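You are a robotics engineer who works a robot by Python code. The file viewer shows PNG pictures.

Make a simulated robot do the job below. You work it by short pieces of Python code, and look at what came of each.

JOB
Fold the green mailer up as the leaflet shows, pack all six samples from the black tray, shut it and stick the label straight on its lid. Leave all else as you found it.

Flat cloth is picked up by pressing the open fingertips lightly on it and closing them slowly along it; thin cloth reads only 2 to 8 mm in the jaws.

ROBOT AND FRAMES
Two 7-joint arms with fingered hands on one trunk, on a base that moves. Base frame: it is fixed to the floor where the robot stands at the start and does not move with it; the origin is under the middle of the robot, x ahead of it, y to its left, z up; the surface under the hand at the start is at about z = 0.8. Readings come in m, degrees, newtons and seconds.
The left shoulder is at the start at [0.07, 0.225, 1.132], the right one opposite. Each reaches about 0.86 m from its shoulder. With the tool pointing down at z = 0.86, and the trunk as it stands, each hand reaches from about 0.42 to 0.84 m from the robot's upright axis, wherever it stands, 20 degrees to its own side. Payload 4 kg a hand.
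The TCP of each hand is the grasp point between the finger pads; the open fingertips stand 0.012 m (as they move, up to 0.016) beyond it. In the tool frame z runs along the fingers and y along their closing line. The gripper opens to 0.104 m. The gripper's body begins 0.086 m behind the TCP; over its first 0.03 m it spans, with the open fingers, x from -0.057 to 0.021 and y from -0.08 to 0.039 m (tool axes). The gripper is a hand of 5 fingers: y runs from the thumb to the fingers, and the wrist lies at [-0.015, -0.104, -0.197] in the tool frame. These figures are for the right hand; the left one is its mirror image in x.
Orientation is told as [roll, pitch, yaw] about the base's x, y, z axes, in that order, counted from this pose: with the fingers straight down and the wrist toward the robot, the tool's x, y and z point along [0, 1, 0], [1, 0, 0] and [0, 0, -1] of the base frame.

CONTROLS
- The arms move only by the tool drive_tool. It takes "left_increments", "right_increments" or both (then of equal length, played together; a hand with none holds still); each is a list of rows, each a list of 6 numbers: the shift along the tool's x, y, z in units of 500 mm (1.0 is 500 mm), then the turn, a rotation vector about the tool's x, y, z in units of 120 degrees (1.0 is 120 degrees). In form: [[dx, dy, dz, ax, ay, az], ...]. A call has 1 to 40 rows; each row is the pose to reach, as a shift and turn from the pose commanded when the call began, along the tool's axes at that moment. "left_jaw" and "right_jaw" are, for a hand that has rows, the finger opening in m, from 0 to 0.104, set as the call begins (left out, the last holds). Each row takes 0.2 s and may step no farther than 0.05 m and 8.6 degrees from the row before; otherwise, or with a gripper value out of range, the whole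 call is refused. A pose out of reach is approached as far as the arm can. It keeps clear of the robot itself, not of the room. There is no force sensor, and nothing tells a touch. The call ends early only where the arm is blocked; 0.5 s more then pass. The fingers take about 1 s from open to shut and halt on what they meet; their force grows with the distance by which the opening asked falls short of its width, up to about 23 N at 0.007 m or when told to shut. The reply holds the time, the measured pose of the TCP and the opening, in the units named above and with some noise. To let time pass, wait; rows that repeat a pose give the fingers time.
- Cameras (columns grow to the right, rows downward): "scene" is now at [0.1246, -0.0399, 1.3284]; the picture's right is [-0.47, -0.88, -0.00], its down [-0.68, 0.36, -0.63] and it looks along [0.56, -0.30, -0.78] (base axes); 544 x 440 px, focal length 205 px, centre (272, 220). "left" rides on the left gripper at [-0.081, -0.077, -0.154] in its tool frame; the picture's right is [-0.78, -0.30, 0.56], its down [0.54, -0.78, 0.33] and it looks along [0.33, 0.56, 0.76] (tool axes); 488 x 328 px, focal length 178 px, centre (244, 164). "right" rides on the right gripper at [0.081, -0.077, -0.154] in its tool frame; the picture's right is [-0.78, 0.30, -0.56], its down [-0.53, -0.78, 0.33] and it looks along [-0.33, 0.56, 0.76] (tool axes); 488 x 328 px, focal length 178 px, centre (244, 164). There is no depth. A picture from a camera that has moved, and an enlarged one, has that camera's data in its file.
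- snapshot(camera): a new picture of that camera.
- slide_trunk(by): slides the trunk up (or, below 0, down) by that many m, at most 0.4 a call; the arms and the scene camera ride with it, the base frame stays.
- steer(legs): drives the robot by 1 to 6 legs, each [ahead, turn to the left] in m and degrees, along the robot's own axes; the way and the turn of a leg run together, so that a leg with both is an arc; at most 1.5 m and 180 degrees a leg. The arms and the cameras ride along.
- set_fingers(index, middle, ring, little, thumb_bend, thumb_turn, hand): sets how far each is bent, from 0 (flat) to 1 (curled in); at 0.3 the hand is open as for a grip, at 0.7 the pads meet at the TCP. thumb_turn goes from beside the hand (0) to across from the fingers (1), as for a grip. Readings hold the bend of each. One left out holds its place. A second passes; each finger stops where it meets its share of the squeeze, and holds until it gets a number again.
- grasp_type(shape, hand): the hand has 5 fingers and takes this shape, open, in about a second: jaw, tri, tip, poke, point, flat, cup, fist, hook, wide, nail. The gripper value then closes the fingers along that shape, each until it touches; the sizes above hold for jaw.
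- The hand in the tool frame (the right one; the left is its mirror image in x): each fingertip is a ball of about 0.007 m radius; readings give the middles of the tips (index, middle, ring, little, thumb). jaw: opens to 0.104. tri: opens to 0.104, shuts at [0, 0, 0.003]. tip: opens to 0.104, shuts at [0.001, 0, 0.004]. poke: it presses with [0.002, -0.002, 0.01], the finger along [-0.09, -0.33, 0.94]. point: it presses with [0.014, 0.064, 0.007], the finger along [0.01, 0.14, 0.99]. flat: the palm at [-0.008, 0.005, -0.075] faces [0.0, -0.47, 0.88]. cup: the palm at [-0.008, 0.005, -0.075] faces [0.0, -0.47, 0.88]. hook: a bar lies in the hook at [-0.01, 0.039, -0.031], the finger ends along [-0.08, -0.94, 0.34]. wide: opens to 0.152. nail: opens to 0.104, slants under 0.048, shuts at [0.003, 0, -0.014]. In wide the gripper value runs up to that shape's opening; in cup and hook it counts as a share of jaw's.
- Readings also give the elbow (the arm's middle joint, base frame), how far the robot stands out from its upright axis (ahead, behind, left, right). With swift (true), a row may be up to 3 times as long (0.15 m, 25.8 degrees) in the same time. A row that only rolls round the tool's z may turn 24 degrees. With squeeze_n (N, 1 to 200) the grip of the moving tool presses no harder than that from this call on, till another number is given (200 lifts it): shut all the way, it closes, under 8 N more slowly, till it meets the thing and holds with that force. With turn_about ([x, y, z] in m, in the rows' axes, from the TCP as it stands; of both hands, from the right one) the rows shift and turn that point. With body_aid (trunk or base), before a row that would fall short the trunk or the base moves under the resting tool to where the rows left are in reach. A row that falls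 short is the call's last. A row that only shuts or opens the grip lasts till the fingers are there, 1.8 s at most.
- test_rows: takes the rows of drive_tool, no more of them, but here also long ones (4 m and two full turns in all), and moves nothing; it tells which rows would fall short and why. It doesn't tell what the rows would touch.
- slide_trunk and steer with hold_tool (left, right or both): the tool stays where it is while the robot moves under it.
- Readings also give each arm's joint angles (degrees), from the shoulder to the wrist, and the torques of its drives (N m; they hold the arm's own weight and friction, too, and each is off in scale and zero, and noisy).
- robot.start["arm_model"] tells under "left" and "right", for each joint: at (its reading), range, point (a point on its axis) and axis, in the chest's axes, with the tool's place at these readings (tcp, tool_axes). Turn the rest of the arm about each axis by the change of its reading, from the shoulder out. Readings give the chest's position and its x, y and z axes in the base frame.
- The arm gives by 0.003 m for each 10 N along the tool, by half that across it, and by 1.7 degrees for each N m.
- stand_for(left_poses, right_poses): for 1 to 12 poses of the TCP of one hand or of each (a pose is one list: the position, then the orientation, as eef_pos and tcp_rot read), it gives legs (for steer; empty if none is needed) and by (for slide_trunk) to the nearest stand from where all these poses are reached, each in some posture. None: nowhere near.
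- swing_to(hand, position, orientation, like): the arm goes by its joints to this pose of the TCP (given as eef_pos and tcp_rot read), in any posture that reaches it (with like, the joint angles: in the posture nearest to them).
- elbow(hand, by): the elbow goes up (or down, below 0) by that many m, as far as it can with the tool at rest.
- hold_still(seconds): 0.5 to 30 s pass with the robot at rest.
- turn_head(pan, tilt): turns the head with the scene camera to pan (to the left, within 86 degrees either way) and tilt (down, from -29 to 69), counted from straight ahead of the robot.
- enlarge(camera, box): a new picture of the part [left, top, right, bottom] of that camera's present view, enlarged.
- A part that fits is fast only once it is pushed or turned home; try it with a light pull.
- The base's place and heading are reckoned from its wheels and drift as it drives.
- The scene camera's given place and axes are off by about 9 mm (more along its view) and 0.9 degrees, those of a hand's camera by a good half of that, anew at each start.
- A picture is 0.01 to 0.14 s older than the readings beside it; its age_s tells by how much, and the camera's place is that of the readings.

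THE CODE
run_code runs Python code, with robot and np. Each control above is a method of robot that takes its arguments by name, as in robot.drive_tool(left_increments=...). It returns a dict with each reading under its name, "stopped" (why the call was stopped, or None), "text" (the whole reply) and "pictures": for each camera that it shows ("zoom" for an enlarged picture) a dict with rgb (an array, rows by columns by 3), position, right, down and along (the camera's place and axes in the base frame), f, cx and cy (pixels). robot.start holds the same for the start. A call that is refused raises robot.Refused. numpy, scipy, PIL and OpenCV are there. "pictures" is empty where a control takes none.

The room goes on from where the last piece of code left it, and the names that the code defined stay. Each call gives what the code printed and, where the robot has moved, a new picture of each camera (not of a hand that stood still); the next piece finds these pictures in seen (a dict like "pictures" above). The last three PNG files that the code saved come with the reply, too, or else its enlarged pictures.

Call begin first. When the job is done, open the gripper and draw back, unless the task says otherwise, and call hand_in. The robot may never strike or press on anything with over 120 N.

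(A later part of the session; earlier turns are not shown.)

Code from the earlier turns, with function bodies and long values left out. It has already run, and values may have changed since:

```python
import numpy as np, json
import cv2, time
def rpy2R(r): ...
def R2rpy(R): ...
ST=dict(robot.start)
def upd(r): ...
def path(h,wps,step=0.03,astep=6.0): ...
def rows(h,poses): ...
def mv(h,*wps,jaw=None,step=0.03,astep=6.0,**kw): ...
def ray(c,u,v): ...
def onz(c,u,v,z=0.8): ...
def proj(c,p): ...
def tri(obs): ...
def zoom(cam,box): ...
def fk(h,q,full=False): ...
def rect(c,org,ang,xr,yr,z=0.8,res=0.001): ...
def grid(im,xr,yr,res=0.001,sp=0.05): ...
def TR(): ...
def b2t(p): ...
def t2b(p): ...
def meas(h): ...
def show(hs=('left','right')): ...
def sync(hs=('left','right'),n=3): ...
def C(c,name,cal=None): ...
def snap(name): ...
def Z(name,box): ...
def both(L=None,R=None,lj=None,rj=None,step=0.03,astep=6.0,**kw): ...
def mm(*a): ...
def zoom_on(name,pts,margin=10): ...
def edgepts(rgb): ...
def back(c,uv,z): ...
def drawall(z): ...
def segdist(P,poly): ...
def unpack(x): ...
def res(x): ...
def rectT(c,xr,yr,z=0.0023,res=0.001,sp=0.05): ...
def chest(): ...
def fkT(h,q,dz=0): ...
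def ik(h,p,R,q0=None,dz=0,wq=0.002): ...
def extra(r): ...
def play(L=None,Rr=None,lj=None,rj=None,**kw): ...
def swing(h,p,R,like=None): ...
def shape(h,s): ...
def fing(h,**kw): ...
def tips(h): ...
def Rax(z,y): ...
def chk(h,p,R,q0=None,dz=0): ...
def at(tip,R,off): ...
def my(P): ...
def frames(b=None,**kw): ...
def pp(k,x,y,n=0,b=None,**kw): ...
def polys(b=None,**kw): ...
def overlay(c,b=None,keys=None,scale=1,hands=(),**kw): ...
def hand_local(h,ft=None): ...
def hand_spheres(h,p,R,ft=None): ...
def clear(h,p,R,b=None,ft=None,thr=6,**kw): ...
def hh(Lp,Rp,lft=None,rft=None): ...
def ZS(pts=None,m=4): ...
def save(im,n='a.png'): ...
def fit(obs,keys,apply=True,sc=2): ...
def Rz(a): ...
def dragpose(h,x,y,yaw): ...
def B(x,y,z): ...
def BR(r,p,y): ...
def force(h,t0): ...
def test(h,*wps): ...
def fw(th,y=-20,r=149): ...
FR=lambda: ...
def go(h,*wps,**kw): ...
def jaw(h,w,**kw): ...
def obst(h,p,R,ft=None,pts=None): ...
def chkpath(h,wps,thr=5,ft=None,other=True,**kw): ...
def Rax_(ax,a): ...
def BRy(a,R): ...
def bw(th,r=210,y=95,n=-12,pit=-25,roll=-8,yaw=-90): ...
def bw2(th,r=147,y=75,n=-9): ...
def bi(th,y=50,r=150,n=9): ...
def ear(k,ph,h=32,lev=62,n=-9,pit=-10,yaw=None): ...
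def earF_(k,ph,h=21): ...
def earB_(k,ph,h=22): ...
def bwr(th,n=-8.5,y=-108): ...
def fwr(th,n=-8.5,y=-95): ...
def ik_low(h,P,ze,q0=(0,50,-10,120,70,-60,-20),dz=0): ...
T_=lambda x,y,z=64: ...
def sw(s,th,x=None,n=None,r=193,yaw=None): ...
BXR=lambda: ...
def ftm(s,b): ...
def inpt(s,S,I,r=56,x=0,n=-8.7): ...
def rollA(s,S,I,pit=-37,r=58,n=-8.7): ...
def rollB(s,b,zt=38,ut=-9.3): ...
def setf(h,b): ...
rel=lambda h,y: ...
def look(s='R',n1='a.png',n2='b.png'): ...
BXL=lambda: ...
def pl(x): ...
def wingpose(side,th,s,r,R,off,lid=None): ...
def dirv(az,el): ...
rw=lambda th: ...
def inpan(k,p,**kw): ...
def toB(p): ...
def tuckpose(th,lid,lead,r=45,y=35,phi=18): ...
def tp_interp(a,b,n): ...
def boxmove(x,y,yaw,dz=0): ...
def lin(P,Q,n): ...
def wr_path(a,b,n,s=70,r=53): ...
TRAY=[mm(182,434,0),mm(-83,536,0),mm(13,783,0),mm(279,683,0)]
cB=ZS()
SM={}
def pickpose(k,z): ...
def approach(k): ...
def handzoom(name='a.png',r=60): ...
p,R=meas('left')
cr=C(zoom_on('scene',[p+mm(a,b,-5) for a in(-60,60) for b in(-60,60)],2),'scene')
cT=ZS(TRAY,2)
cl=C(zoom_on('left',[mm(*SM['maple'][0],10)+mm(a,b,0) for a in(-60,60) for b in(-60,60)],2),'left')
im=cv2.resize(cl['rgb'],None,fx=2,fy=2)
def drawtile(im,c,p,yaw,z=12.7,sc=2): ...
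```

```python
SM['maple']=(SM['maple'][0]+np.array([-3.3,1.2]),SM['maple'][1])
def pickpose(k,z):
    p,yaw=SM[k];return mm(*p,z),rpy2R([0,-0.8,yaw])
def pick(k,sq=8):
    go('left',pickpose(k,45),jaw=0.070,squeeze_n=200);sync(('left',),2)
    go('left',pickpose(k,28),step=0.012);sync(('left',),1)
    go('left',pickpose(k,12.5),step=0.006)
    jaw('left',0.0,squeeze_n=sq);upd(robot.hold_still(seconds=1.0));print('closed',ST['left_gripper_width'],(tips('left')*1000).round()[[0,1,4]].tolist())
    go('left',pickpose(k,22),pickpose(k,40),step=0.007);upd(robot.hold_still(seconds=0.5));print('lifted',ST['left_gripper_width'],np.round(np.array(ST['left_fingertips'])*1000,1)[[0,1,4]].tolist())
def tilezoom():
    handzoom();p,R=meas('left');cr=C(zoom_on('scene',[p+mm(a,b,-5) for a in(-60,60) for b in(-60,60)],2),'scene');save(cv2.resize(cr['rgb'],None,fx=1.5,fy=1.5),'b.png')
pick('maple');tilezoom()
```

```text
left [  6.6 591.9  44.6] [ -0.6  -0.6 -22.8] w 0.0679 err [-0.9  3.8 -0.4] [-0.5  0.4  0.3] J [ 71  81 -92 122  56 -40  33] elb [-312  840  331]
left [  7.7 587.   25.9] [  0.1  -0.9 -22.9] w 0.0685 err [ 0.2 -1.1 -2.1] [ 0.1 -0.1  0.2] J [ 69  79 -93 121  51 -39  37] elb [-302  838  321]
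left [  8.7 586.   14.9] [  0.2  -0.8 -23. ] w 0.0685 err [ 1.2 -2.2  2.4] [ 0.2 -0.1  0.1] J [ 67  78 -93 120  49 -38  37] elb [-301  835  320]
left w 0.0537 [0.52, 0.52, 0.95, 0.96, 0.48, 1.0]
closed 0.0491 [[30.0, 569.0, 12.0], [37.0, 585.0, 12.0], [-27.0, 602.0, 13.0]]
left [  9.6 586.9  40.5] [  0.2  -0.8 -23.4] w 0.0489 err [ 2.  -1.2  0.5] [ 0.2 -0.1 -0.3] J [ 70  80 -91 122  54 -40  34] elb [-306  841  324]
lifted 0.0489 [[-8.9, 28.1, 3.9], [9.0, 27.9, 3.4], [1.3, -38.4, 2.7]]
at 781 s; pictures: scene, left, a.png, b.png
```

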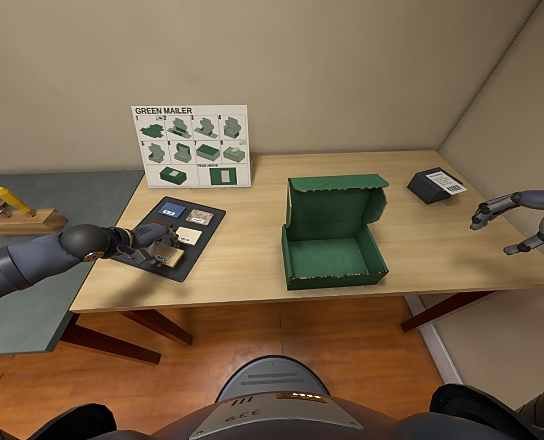

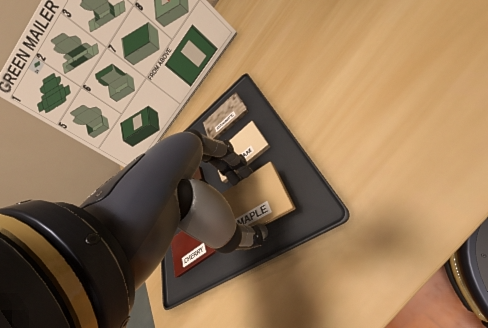

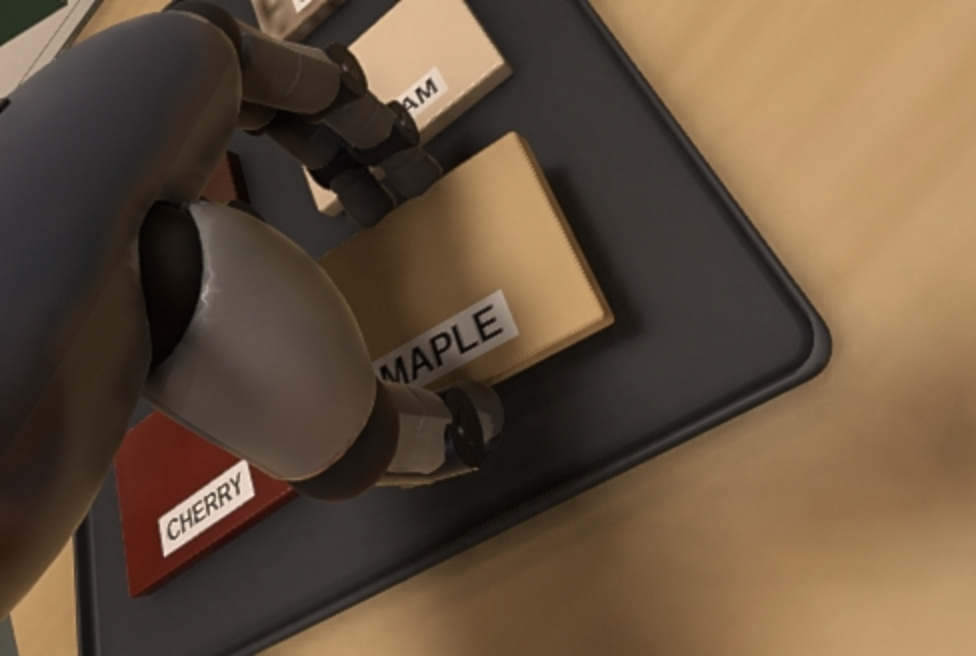

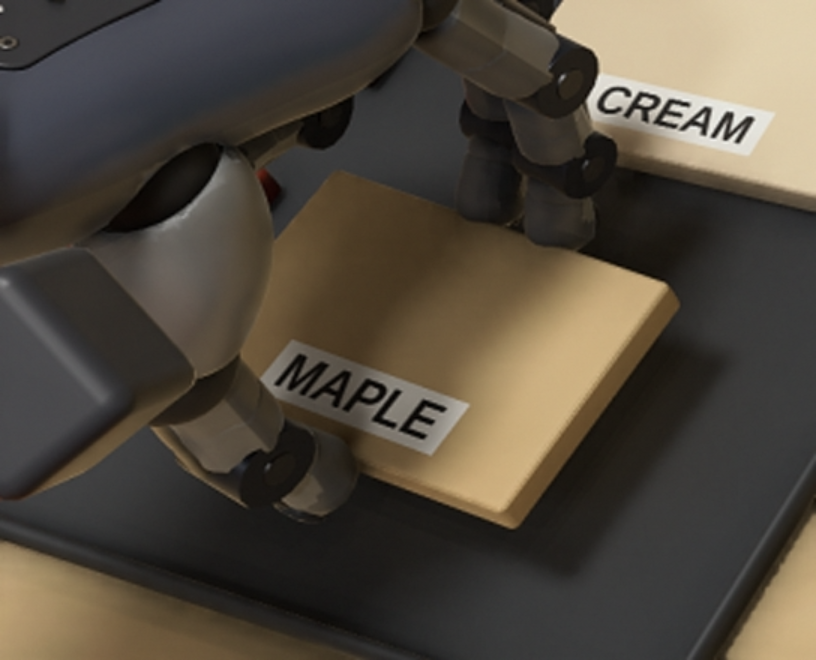

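```python
def tile_off():
    f=np.array(ST['left_fingertips']);return np.array([0,((f[0,1]+f[1,1])/2+f[4,1])/2,0])
def placepose(x,y,z,off): return at(B(x,y,z),BR(0,-0.8,0),off)
def carry(k,x,y):
    off=tile_off()
    wps=[pickpose(k,118),(mm(-60,380,120),rpy2R([0,-0.8,-12])),placepose(-45,max(y,40),118,off),placepose(x-10,y,112,off),placepose(x,y,70,off)]
    chkpath('left',wps,thr=10)
    go('left',*wps,step=0.02);sync(('left',),2);print(ST['left_gripper_width']);return off
off=carry('maple',3,-45)
cl=C(snap('left'),'left');save(overlay(cl,scale=2),'a.png')
```

```text
path {'idx-wL': 6, 'mid-wL': 4} other hand (106, 'cam', 'idx') printer (999,) test None
left [-17.1  70.3  71.7] [-0.1 -1.1  0.4] w 0.0486 err [ 0.8 -1.2  1.6] [-0.1 -0.3  0. ] J [ 76 -18 -94  80  40 -95 100] elb [-89 392 283]
0.0486
at 790 s; pictures: scene, left, a.png
```

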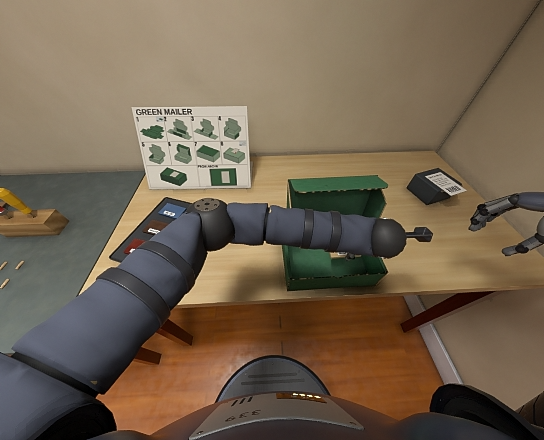

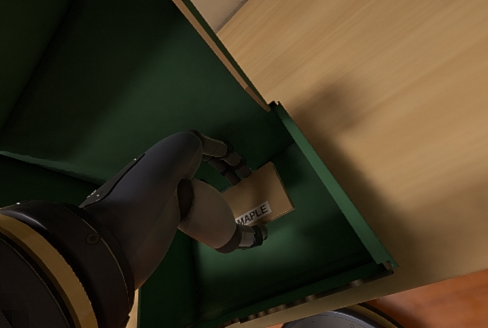

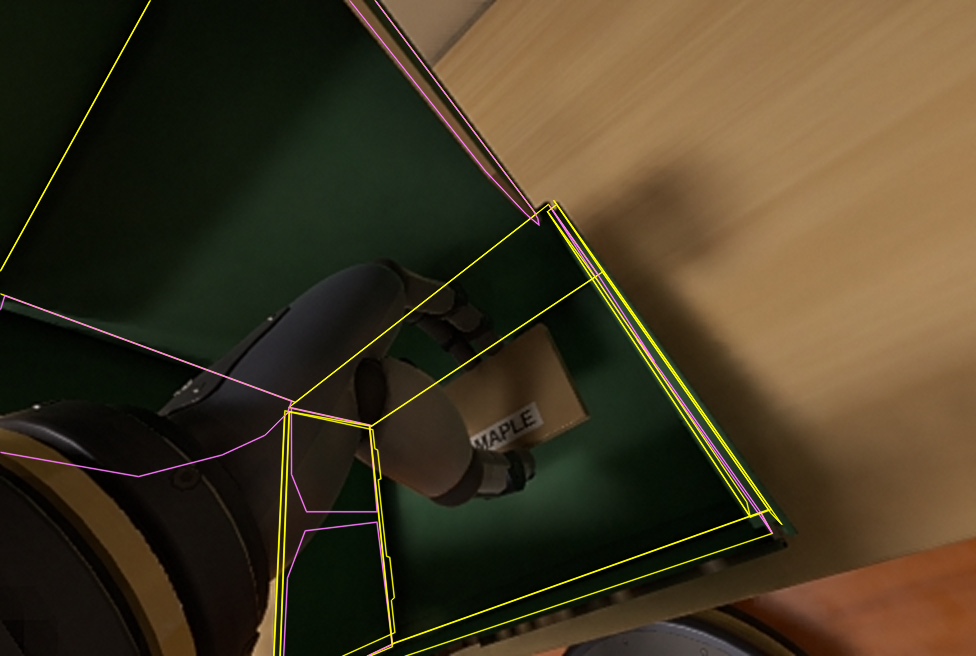

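```python
def place(x,y,level,off,th=9.0):
    z=13.2+level*th
    go('left',placepose(x,y,z+12,off),step=0.012);sync(('left',),1)
    go('left',placepose(x,y,z,off),step=0.005)
    jaw('left',0.068,squeeze_n=200)
    go('left',placepose(x,y,z+20,off),placepose(x-5,y,85,off),step=0.015)
def leave(k,x,y):
    off=np.zeros(3)
    wps=[placepose(x-20,y,112,off),placepose(-62,max(y,30),118,off),(mm(-85,360,120),rpy2R([0,-0.8,-12])),pickpose(k,100)]
    chkpath('left',wps,thr=10);go('left',*wps,step=0.035)
def carry(k,x,y):
    off=tile_off()
    wps=[pickpose(k,118),(mm(-85,360,120),rpy2R([0,-0.8,-12])),placepose(-62,max(y,30),118,off),placepose(x-15,y,112,off),placepose(x,y,75,off)]
    chkpath('left',wps,thr=10)
    go('left',*wps,step=0.02);sync(('left',),2);print(ST['left_gripper_width']);return off
place(3,-45,0,off)
cl=C(snap('left'),'left');save(overlay(cl,scale=2),'c.png')
leave('cream',3,-45)
pick('cream');tilezoom()
```

```text
left [-18.6  71.5  25.4] [-0.1 -0.5  0.3] w 0.0486 err [-0.7 -0.1  0.1] [-0.1  0.3 -0.1] J [ 68 -18 -94  77  32 -93  97] elb [-101  394  238]
left [-18.5  72.1  15.4] [-0.1 -0.7  0.3] w 0.0486 err [-0.6  0.5  2.1] [-0.1  0.1 -0.1] J [ 65 -18 -93  77  28 -93  96] elb [-110  398  225]
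left w 0.0666 [0.47, 0.48, 0.96, 0.97, 0.42, 0.99]
left [-21.8  72.8  84.9] [ 0.  -1.1  0.2] w 0.0675 err [ 1.1  1.3 -0.2] [ 0.  -0.3 -0.2] J [  71  -18  -88   82   33 -101   95] elb [-95 395 256]
path {} other hand (111, 'cam', 'idx') printer (999,) test None
left [ 88.8 556.1 100.2] [  0.4  -0.8 -17.7] w 0.0675 err [-1.  -0.2  0.2] [ 0.4 -0.1  0.2] J [  92   66 -104  112   62  -48   41] elb [-230  813  359]
left [ 90.6 558.4  46. ] [  0.3  -1.  -17.6] w 0.0688 err [0.8 2.1 1. ] [ 0.2 -0.3  0.3] J [  86   64 -107  109   54  -41   46] elb [-222  807  340]
left [ 90.8 556.9  27.9] [ -0.1  -0.6 -18.2] w 0.0688 err [ 1.   0.6 -0.1] [-0.   0.2 -0.3] J [  84   63 -107  108   53  -39   46] elb [-216  803  335]
left [ 90.  554.2  15. ] [  0.1  -0.8 -17.9] w 0.0689 err [ 0.2 -2.1  2.5] [ 0.1 -0.  -0. ] J [  82   63 -107  107   49  -38   49] elb [-216  802  327]
left w 0.0502 [0.54, 0.54, 0.96, 0.97, 0.48, 1.0]
closed 0.0482 [[111.0, 537.0, 13.0], [116.0, 553.0, 12.0], [53.0, 565.0, 13.0]]
left [ 88.7 554.4  42. ] [  0.   -1.  -17.9] w 0.0478 err [-1.1 -1.9  2. ] [-0.1 -0.2 -0. ] J [  85   64 -106  110   53  -41   46] elb [-220  805  335]
lifted 0.0478 [[-8.7, 27.9, 3.4], [9.0, 27.1, 4.0], [0.5, -37.4, 3.3]]
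at 810 s; pictures: scene, left, c.png, a.png, b.png
```

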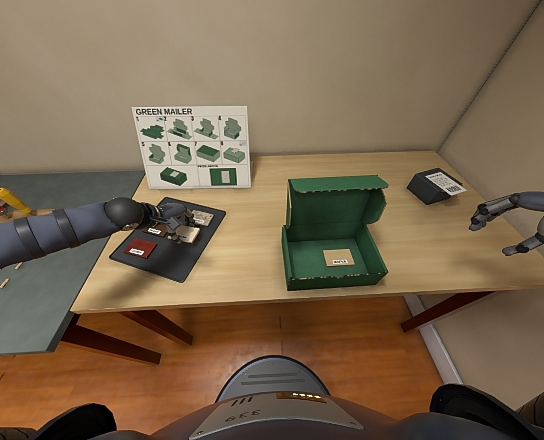

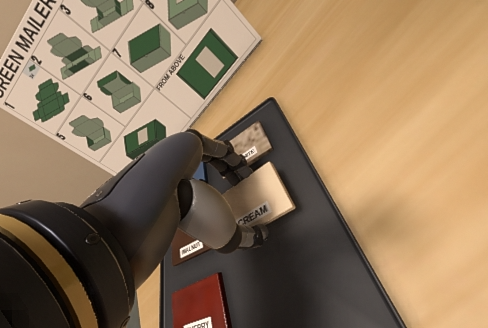

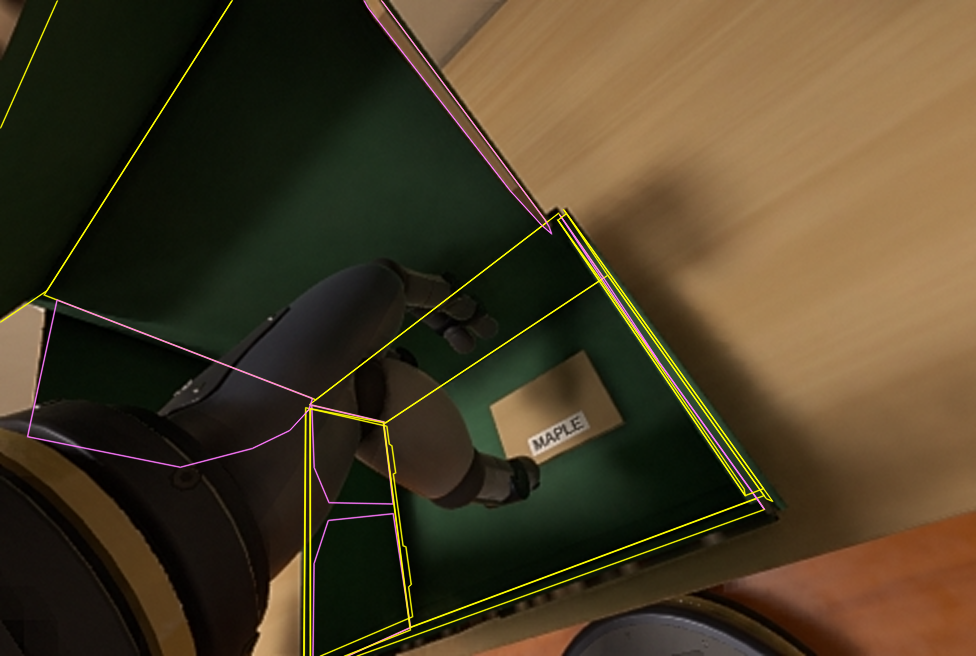

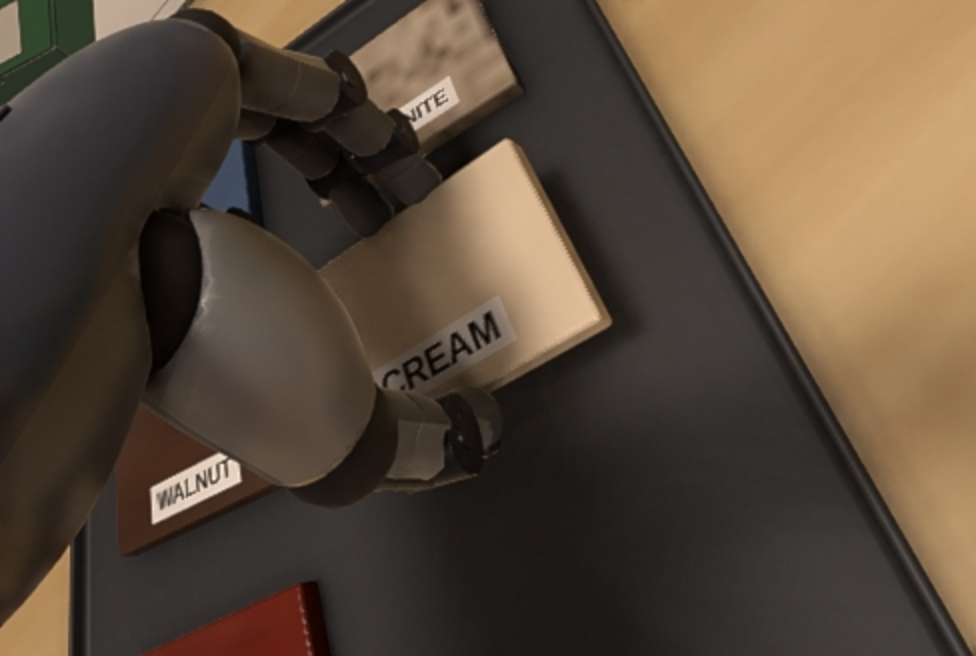

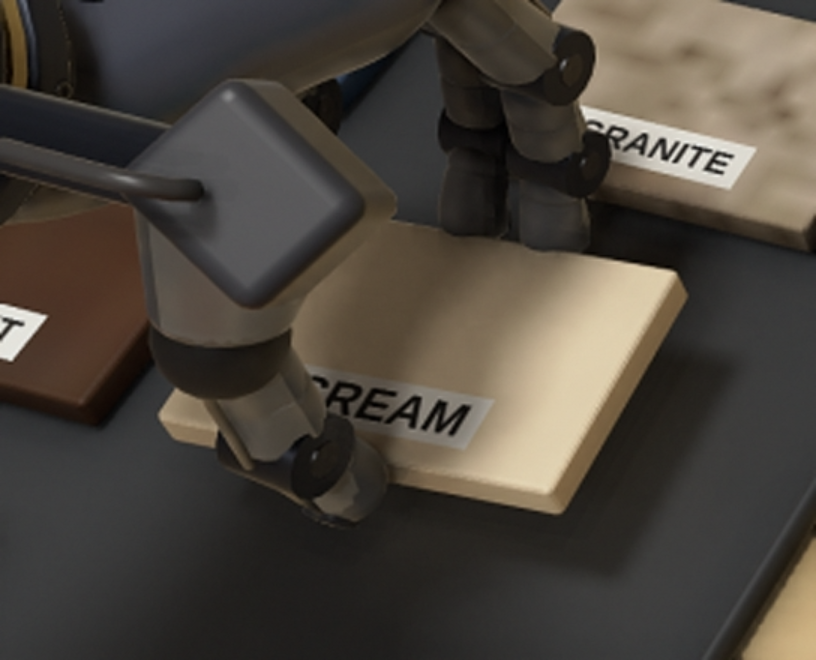

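```python
def place(x,y,level,off,th=8.0):
    z=14.0+level*th
    go('left',placepose(x,y,z+12,off),step=0.012);sync(('left',),1)
    go('left',placepose(x,y,z,off),step=0.005)
    jaw('left',0.068,squeeze_n=200)
    go('left',placepose(x,y,z+20,off),placepose(x-5,y,85,off),step=0.015)
off=carry('cream',0,45);place(0,45,0,off)
leave('granite',0,45)
pick('granite');tilezoom()
```

```text
path {} other hand (196, 'cam', 'idx') printer (999,) test None
left [-22.7 161.5  73. ] [-0.2 -1.1  0.5] w 0.0482 err [-0.9 -0.1 -2.1] [-0.2 -0.3  0.1] J [ 79  -3 -96 101  41 -98 105] elb [-65 481 288]
0.0471
left [-21.1 158.1  26.7] [-0.  -0.5  0.5] w 0.0471 err [ 0.6 -3.4  0.6] [-0.   0.3  0.1] J [ 69  -3 -95  98  32 -97 101] elb [-80 480 237]
left [-23.4 160.9  15.8] [ 0.1 -1.   0.4] w 0.0471 err [-1.6 -0.6  1.7] [ 0.1 -0.2  0. ] J [ 65  -2 -94  98  28 -98  99] elb [-87 483 212]
left w 0.0675 [0.44, 0.44, 0.96, 0.96, 0.44, 0.99]
left [-31.  161.1  87.6] [ 0.  -1.1  0.5] w 0.0672 err [-4.3 -0.4  2.5] [ 0.  -0.3  0.1] J [  73   -3  -89  103   36 -104  100] elb [-73 483 260]
path {} other hand (199, 'cam', 'idx') printer (999,) test None
left [167.9 531.1 104.8] [  0.2  -0.5 -20.7] w 0.0672 err [-1.3  5.1  4.8] [ 0.3  0.2 -0.3] J [  94   53 -105   94   73  -44   30] elb [-164  768  364]
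left [167.8 528.2  45.5] [  0.2  -0.7 -20.5] w 0.0687 err [-1.4  2.2  0.5] [ 0.2  0.  -0.1] J [  88   51 -107   92   66  -38   35] elb [-156  760  341]
left [169.2 525.1  28.9] [ -0.2  -0.9 -20.6] w 0.0687 err [ 0.  -0.9  0.9] [-0.2 -0.  -0.2] J [  86   50 -107   90   65  -36   36] elb [-157  757  334]
left [170.2 526.5  14.9] [  0.3  -0.8 -20.1] w 0.0686 err [1.  0.5 2.4] [ 0.3 -0.1  0.3] J [  84   49 -107   89   63  -35   37] elb [-155  755  326]
left w 0.0532 [0.49, 0.51, 0.95, 0.96, 0.49, 1.0]
closed 0.05 [[197.0, 508.0, 12.0], [202.0, 524.0, 12.0], [137.0, 538.0, 14.0]]
left [171.7 525.9  42.3] [  0.2  -0.9 -20.2] w 0.0492 err [ 2.5 -0.2  2.3] [ 0.2 -0.2  0.2] J [  87   51 -106   91   65  -38   36] elb [-159  759  335]
lifted 0.0492 [[-8.0, 30.9, 4.1], [8.9, 30.9, 4.0], [0.1, -35.2, 1.8]]
at 837 s; pictures: scene, left, a.png, b.png
```

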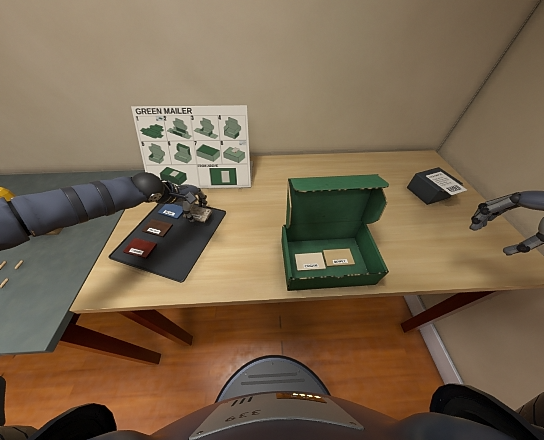

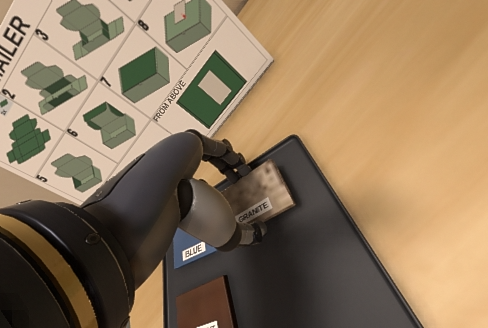

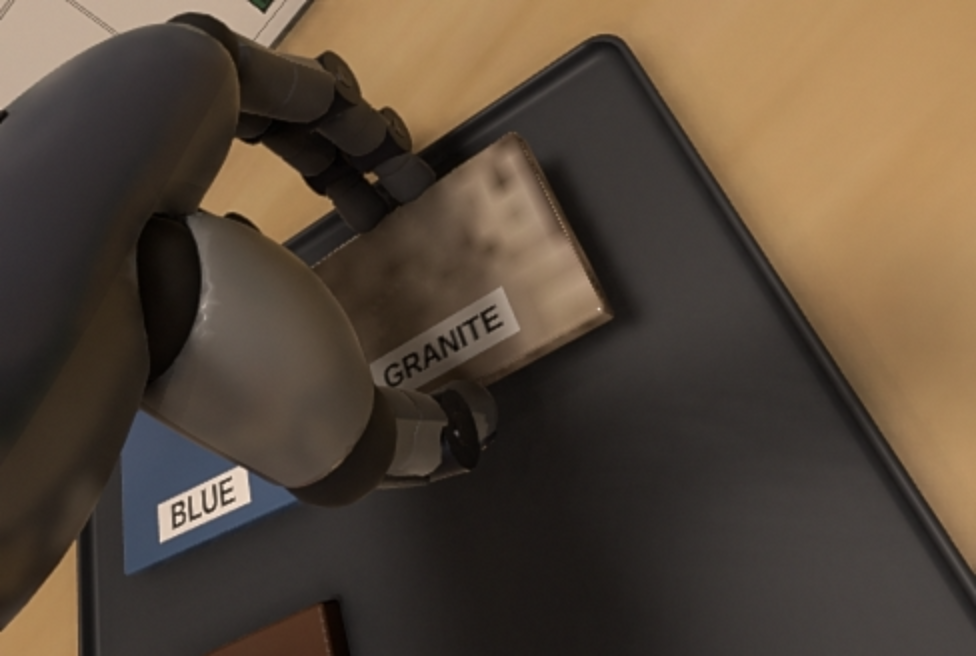

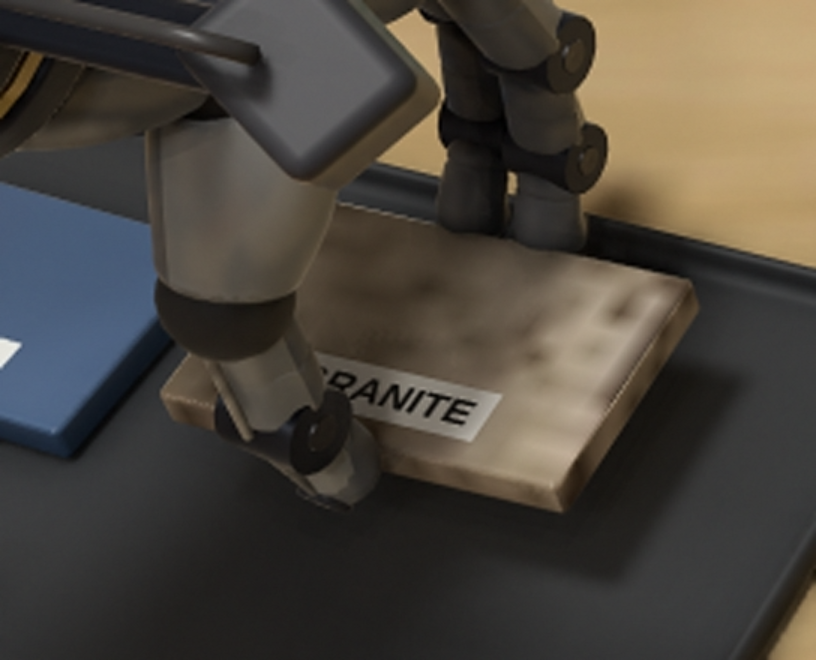

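```python
def carry(k,x,y):
    off=tile_off()
    wps=[pickpose(k,118),(mm(-85,360,120),rpy2R([0,-0.8,-12])),placepose(-62,max(y,30),118,off),placepose(x-15,y,112,off),placepose(x,y,75,off)]
    go('left',*wps,step=0.024);print(ST['left_gripper_width']);return off
off=carry('granite',2,-45);place(2,-45,1,off)
leave('cherry',2,-45)
cB=ZS([B(a,b,0) for a in(-90,90) for b in (-130,130)]);save(cv2.resize(cB['rgb'],None,fx=1.5,fy=1.5),'c.png')
pick('cherry');tilezoom()
```

```text
left [-17.3  73.4  76.9] [-0.1 -0.6  0.4] w 0.0488 err [4.6 1.9 1.9] [-0.1  0.2  0. ] J [ 77 -18 -94  81  41 -95 100] elb [-88 395 286]
0.0488
left [-18.3  71.7  33.4] [-0.2 -0.7  0.4] w 0.0488 err [ 3.6  0.2 -0.6] [-0.2  0.1  0. ] J [ 69 -18 -94  78  33 -94  98] elb [-99 398 244]
left [-22.2  69.5  24.6] [ 0.3 -0.9  0.4] w 0.0488 err [-0.3 -2.   2.6] [ 0.3 -0.1  0. ] J [ 67 -18 -94  78  31 -94  97] elb [-105  394  234]
left w 0.0671 [0.44, 0.44, 0.96, 0.98, 0.45, 0.99]
left [-27.7  69.5  86.1] [ 0.3 -0.8  0.4] w 0.0671 err [-0.8 -2.   1.1] [0.3 0.  0. ] J [  72  -19  -88   82   34 -101   95] elb [-96 392 258]
path {} other hand (111, 'cam', 'idx') printer (999,) test row 14, 15, 16 (row 14: joint 4 at its end (1 is at the shoulder); short by 0.02 m and 0.0 degrees; another posture of the arm reaches the last pose; with body_aid the robot looks for a place from which the rows are in reach)
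TEST row 14, 15, 16 (row 14: joint 4 at its end (1 is at the shoulder); short by 0.02 m and 0.0 degrees; another posture of the arm reaches the last pose; with body_aid the robot looks for a place from which the rows are in reach)
Traceback (most recent call last):
  File "code151", line 6, in <module>
    leave('cherry',2,-45)
    ~~~~~^^^^^^^^^^^^^^^^
  File "code149", line 10, in leave
    chkpath('left',wps,thr=10);go('left',*wps,step=0.035)
                               ~~^^^^^^^^^^^^^^^^^^^^^^^^
  File "code28", line 4, in go
    if s: print('TEST',s); raise RuntimeError('would fall short')
                           ^^^^^^^^^^^^^^^^^^^^^^^^^^^^^^^^^^^^^^
RuntimeError: would fall short
at 850 s; pictures: scene, left
```

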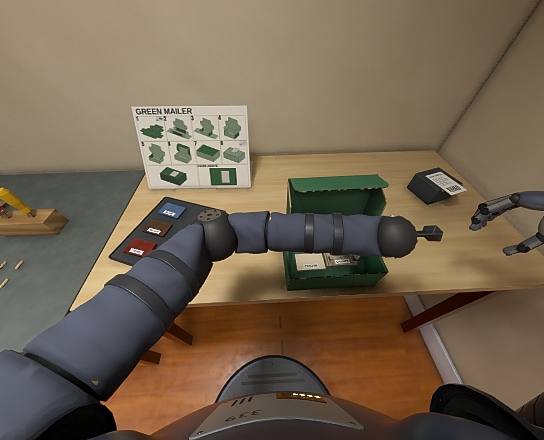

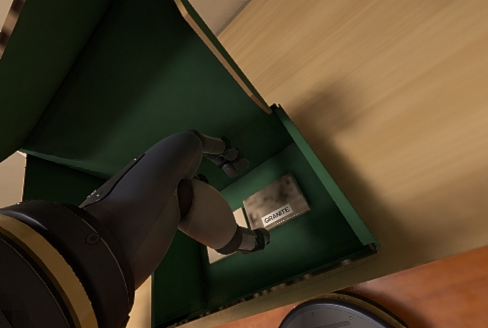

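```python
VIA=[(mm(-80,330,120),rpy2R([0,-0.8,-10])),(mm(15,460,120),rpy2R([0,-0.8,-16]))]
def leave(k,x,y):
    off=np.zeros(3)
    wps=[placepose(x-20,y,112,off),placepose(-62,max(y,30),118,off),*VIA,pickpose(k,100)]
    chkpath('left',wps,thr=10);go('left',*wps,step=0.035)
def carry(k,x,y):
    off=tile_off()
    wps=[pickpose(k,118),*VIA[::-1],placepose(-62,max(y,30),118,off),placepose(x-15,y,112,off),placepose(x,y,75,off)]
    go('left',*wps,step=0.024);print(ST['left_gripper_width']);return off
leave('cherry',2,-45)
cB=ZS([B(a,b,0) for a in(-90,90) for b in (-130,130)]);save(cv2.resize(cB['rgb'],None,fx=1.5,fy=1.5),'c.png')
pick('cherry');tilezoom()
```

```text
path {} other hand (111, 'cam', 'idx') printer (999,) test None
left [ 50.  697.5 104. ] [  0.1  -0.6 -17.6] w 0.0672 err [-2.9  0.7  4. ] [0.2 0.2 0.4] J [ 88  86 -98 108  81 -43   9] elb [-336  851  352]
left [ 52.5 695.7  49.7] [  0.1  -0.7 -17.6] w 0.0689 err [-0.4 -1.   4.7] [0.1 0.1 0.4] J [  82   83 -101  105   76  -35   11] elb [-320  844  343]
left [ 51.  697.8  24.6] [  0.2  -1.1 -18.1] w 0.0689 err [-1.9  1.1 -3.4] [ 0.1 -0.3 -0.1] J [  79   82 -102  104   75  -30   11] elb [-316  843  340]
left [ 52.9 696.6  15.5] [  0.1  -0.8 -18.2] w 0.0689 err [ 0.1 -0.1  3. ] [ 0.1 -0.  -0.2] J [  78   81 -102  102   75  -30   12] elb [-309  845  338]
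left w 0.0557 [0.48, 0.49, 0.95, 0.96, 0.49, 1.0]
closed 0.0493 [[79.0, 678.0, 13.0], [84.0, 693.0, 13.0], [19.0, 705.0, 14.0]]
left [ 52.4 697.1  42.2] [  0.1  -0.7 -17.9] w 0.0493 err [-0.4  0.3  2.2] [0.1 0.1 0.1] J [  80   83 -100  104   77  -34   10] elb [-322  845  341]
lifted 0.0493 [[-7.6, 31.0, 4.1], [7.4, 31.1, 3.9], [-0.2, -33.3, 3.4]]
at 863 s; pictures: scene, left, c.png, a.png, b.png
```

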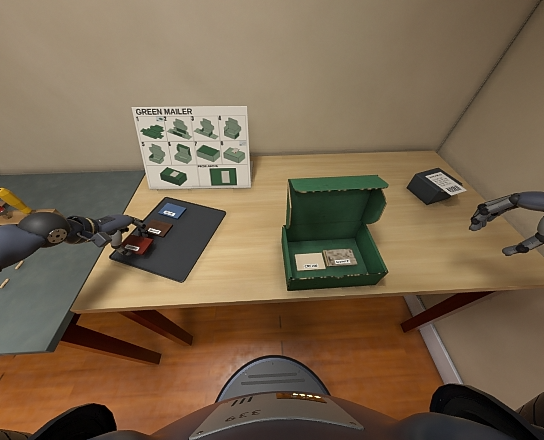

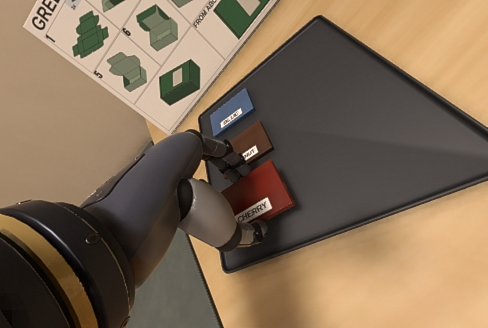

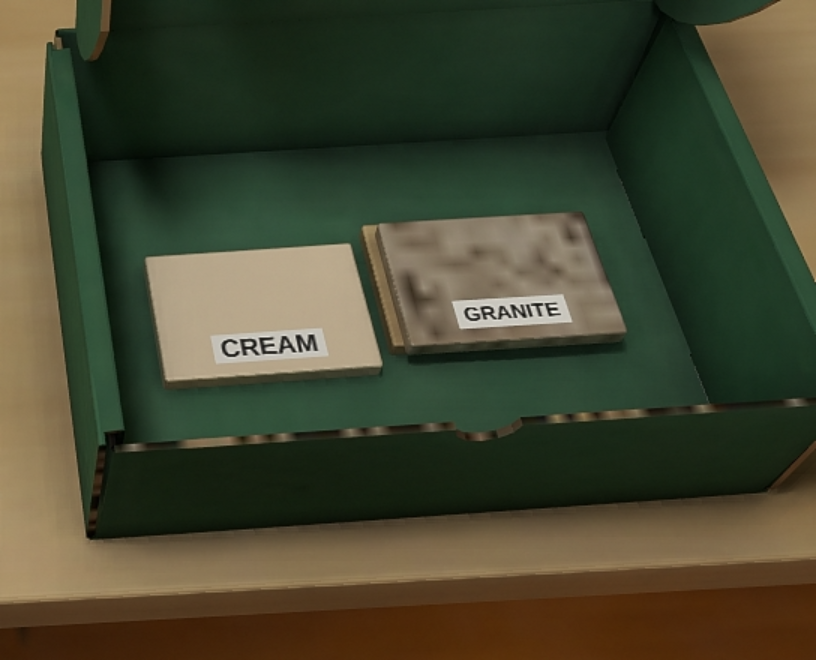

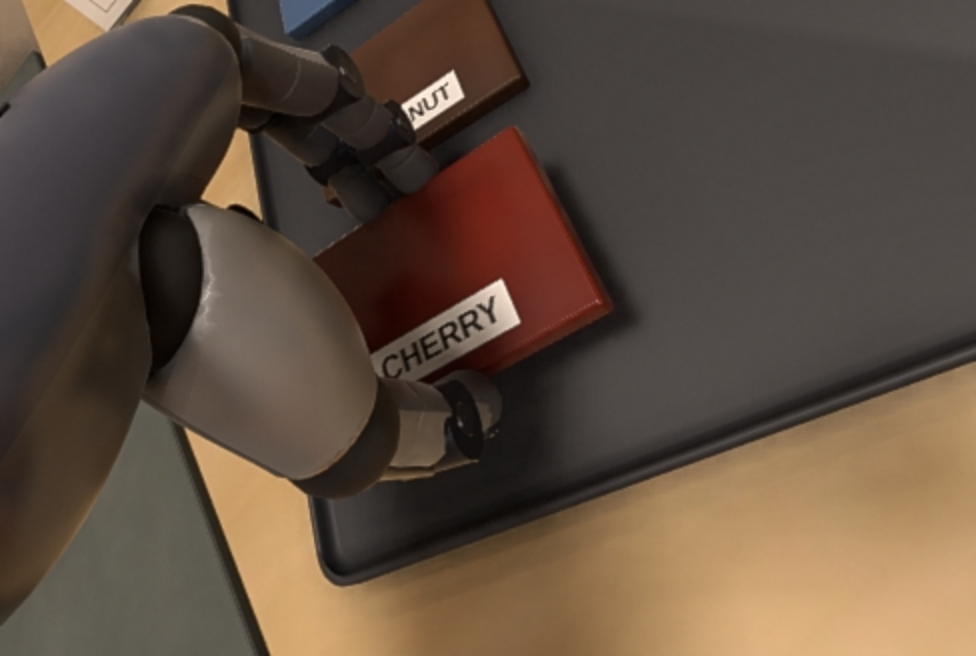

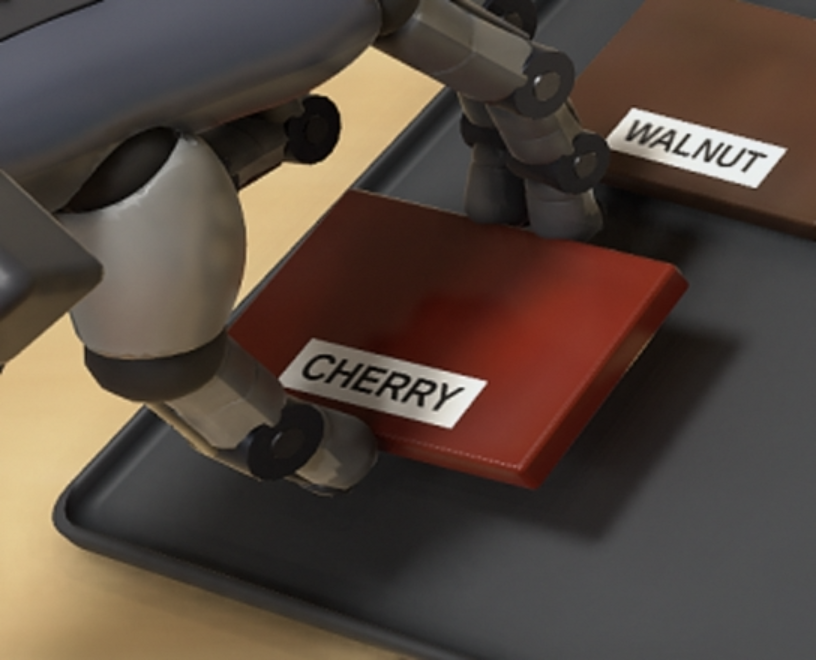

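```python
off=carry('cherry',-2,45);place(-2,45,1,off,th=9)
leave('walnut',-2,45)
cB=ZS([B(a,b,0) for a in(-90,90) for b in (-130,130)]);save(cv2.resize(cB['rgb'],None,fx=1.5,fy=1.5),'c.png')
pick('walnut');tilezoom()
```

```text
left [-30.4 159.1  78.6] [ 0.  -0.6  0.2] w 0.0489 err [-2.8 -2.3  3.6] [-0.   0.2 -0.2] J [ 78  -3 -95 102  42 -99 105] elb [-67 477 289]
0.0489
left [-29.3 160.8  37. ] [ 0.  -0.6  0.2] w 0.0486 err [-1.7 -0.7  2. ] [-0.   0.2 -0.2] J [ 71  -3 -96 100  34 -98 103] elb [-76 479 249]
left [-28.  160.8  23.5] [ 0.  -0.6  0.2] w 0.0486 err [-0.4 -0.7  0.5] [-0.   0.2 -0.2] J [ 67  -2 -94  99  30 -98 100] elb [-88 483 226]
left w 0.0707 [0.43, 0.44, 0.97, 0.97, 0.43, 0.99]
left [-35.2 161.2  89. ] [-0.  -0.7  0.2] w 0.0708 err [-2.6 -0.3  4. ] [-0.   0.1 -0.2] J [  74   -3  -90  104   38 -104  101] elb [-67 477 265]
path {} other hand (201, 'cam', 'idx') printer (999,) test None
left [132.1 669.4 100.6] [  0.   -0.9 -20.6] w 0.071 err [0.2 3.4 0.6] [-0.  -0.1  0.2] J [  91   71 -101   93   87  -42    4] elb [-251  821  354]
left [131.1 668.8  44.9] [  0.   -0.9 -20.6] w 0.0727 err [-0.8  2.9 -0.1] [-0.  -0.1  0.2] J [  84   68 -103   90   84  -33    5] elb [-243  818  342]
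left [131.2 665.5  26.6] [  0.2  -0.9 -20.9] w 0.0727 err [-0.7 -0.5 -1.4] [ 0.2 -0.2 -0.1] J [  82   67 -103   89   84  -31    5] elb [-238  815  335]
left [132.7 663.6  15.1] [  0.   -0.5 -21. ] w 0.0726 err [ 0.8 -2.4  2.6] [ 0.1  0.3 -0.2] J [  80   66 -104   87   84  -30    4] elb [-230  811  329]
left w 0.051 [0.5, 0.51, 1.0, 1.0, 0.5, 1.0]
closed 0.0505 [[160.0, 646.0, 12.0], [165.0, 662.0, 13.0], [102.0, 677.0, 13.0]]
left [130.7 665.2  42.6] [  0.   -0.5 -21. ] w 0.0506 err [-1.2 -0.7  2.6] [ 0.1  0.3 -0.2] J [  83   68 -102   90   84  -34    5] elb [-238  819  339]
lifted 0.0503 [[-8.7, 32.4, 4.1], [9.1, 33.7, 3.2], [-0.7, -33.1, 3.0]]
at 890 s; pictures: scene, left, c.png, a.png, b.png
```

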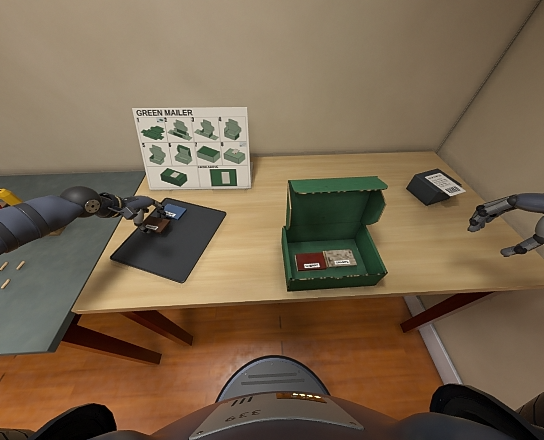

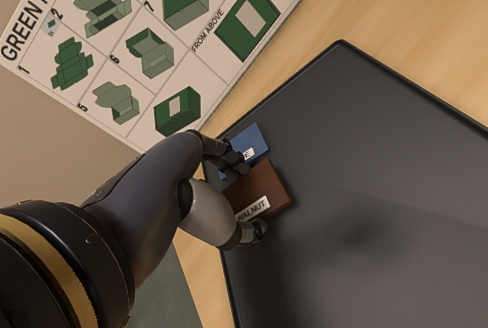

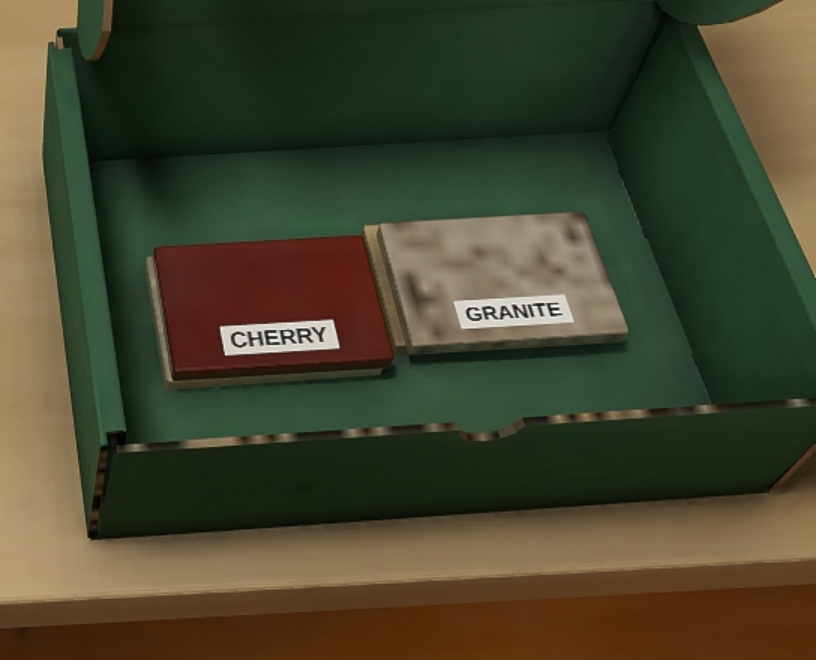

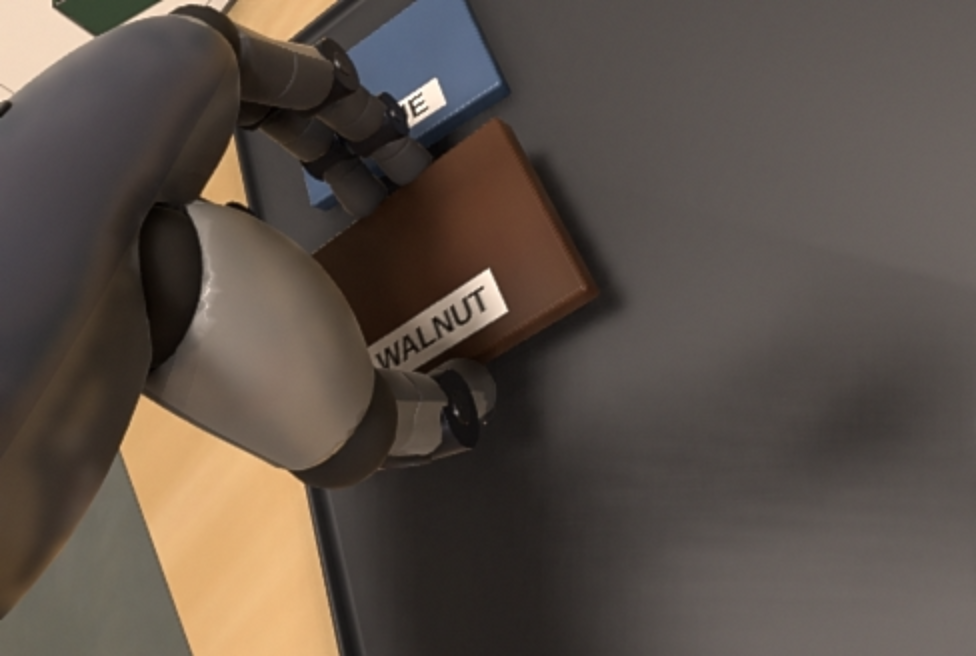

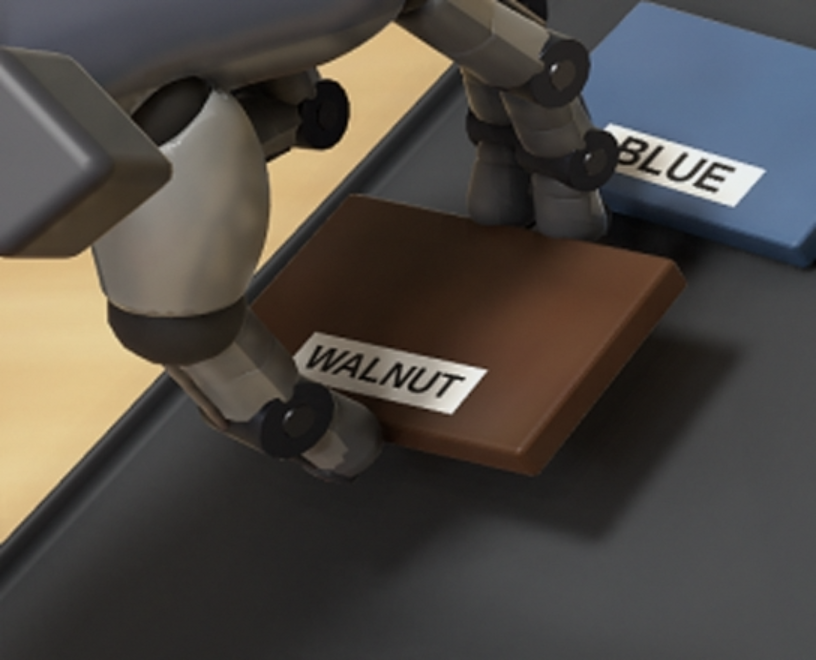

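```python
off=carry('walnut',3,-46);place(3,-46,2,off,th=9.3)
leave('blue',3,-46)
cB=ZS([B(a,b,0) for a in(-90,90) for b in (-130,130)]);save(cv2.resize(cB['rgb'],None,fx=1.5,fy=1.5),'c.png')
pick('blue');tilezoom()
```

```text
left [-23.5  68.9  79.5] [-0.4 -0.5  0.2] w 0.0499 err [-0.4 -1.7  4.5] [-0.4  0.3 -0.2] J [ 78 -18 -95  82  42 -95 101] elb [-87 394 296]
0.0499
left [-23.4  67.7  50.8] [-0.5 -0.5  0.2] w 0.0499 err [-0.3 -2.8  6.2] [-0.5  0.3 -0.2] J [ 72 -18 -94  80  36 -94  99] elb [-98 395 260]
left [-24.3  73.2  33. ] [ 0.1 -0.7  0.6] w 0.0502 err [-1.3  2.7  0.4] [0.1 0.1 0.2] J [ 67 -18 -94  78  30 -95  98] elb [-106  395  239]
left w 0.0675 [0.44, 0.44, 0.96, 0.96, 0.44, 0.99]
left [-28.5  71.2  84.1] [ 0.1 -0.7  0.6] w 0.0675 err [-0.4  0.7 -0.9] [0.1 0.1 0.2] J [  71  -18  -88   82   33 -101   96] elb [-98 392 262]
path {} other hand (112, 'cam', 'idx') printer (999,) test None
left [208.4 636.9 101.9] [  0.2  -0.9 -22.8] w 0.0677 err [-2.9  1.6  1.9] [ 0.1 -0.2  0.3] J [ 88  56 -98  75  94 -42  -4] elb [-178  779  352]
left [208.4 638.1  49.6] [  0.2  -0.9 -22.8] w 0.069 err [-2.9  2.7  4.6] [ 0.1 -0.2  0.3] J [  83   54 -100   72   94  -36   -6] elb [-173  770  334]
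left [213.2 634.3  25.8] [  0.2  -0.9 -23.3] w 0.069 err [ 1.9 -1.  -2.2] [ 0.1 -0.2 -0.2] J [ 80  52 -99  69  95 -34  -8] elb [-165  765  322]
left [212.3 635.6  14.7] [  0.1  -0.6 -23.3] w 0.0692 err [0.9 0.2 2.2] [ 0.2  0.1 -0.2] J [ 78  51 -98  68  96 -33  -9] elb [-164  761  316]
left w 0.0579 [0.49, 0.49, 0.95, 0.96, 0.47, 0.99]
closed 0.049 [[234.0, 615.0, 11.0], [241.0, 631.0, 12.0], [177.0, 650.0, 12.0]]
left [209.8 636.6  41.2] [  0.1  -0.4 -23.2] w 0.0488 err [-1.6  1.3  1.2] [ 0.2  0.3 -0.1] J [  83   53 -101   70   96  -36   -7] elb [-168  769  326]
lifted 0.0488 [[-9.0, 29.2, 4.5], [8.4, 29.2, 3.9], [0.4, -35.2, 3.7]]
at 919 s; pictures: scene, left, c.png, a.png, b.png
```

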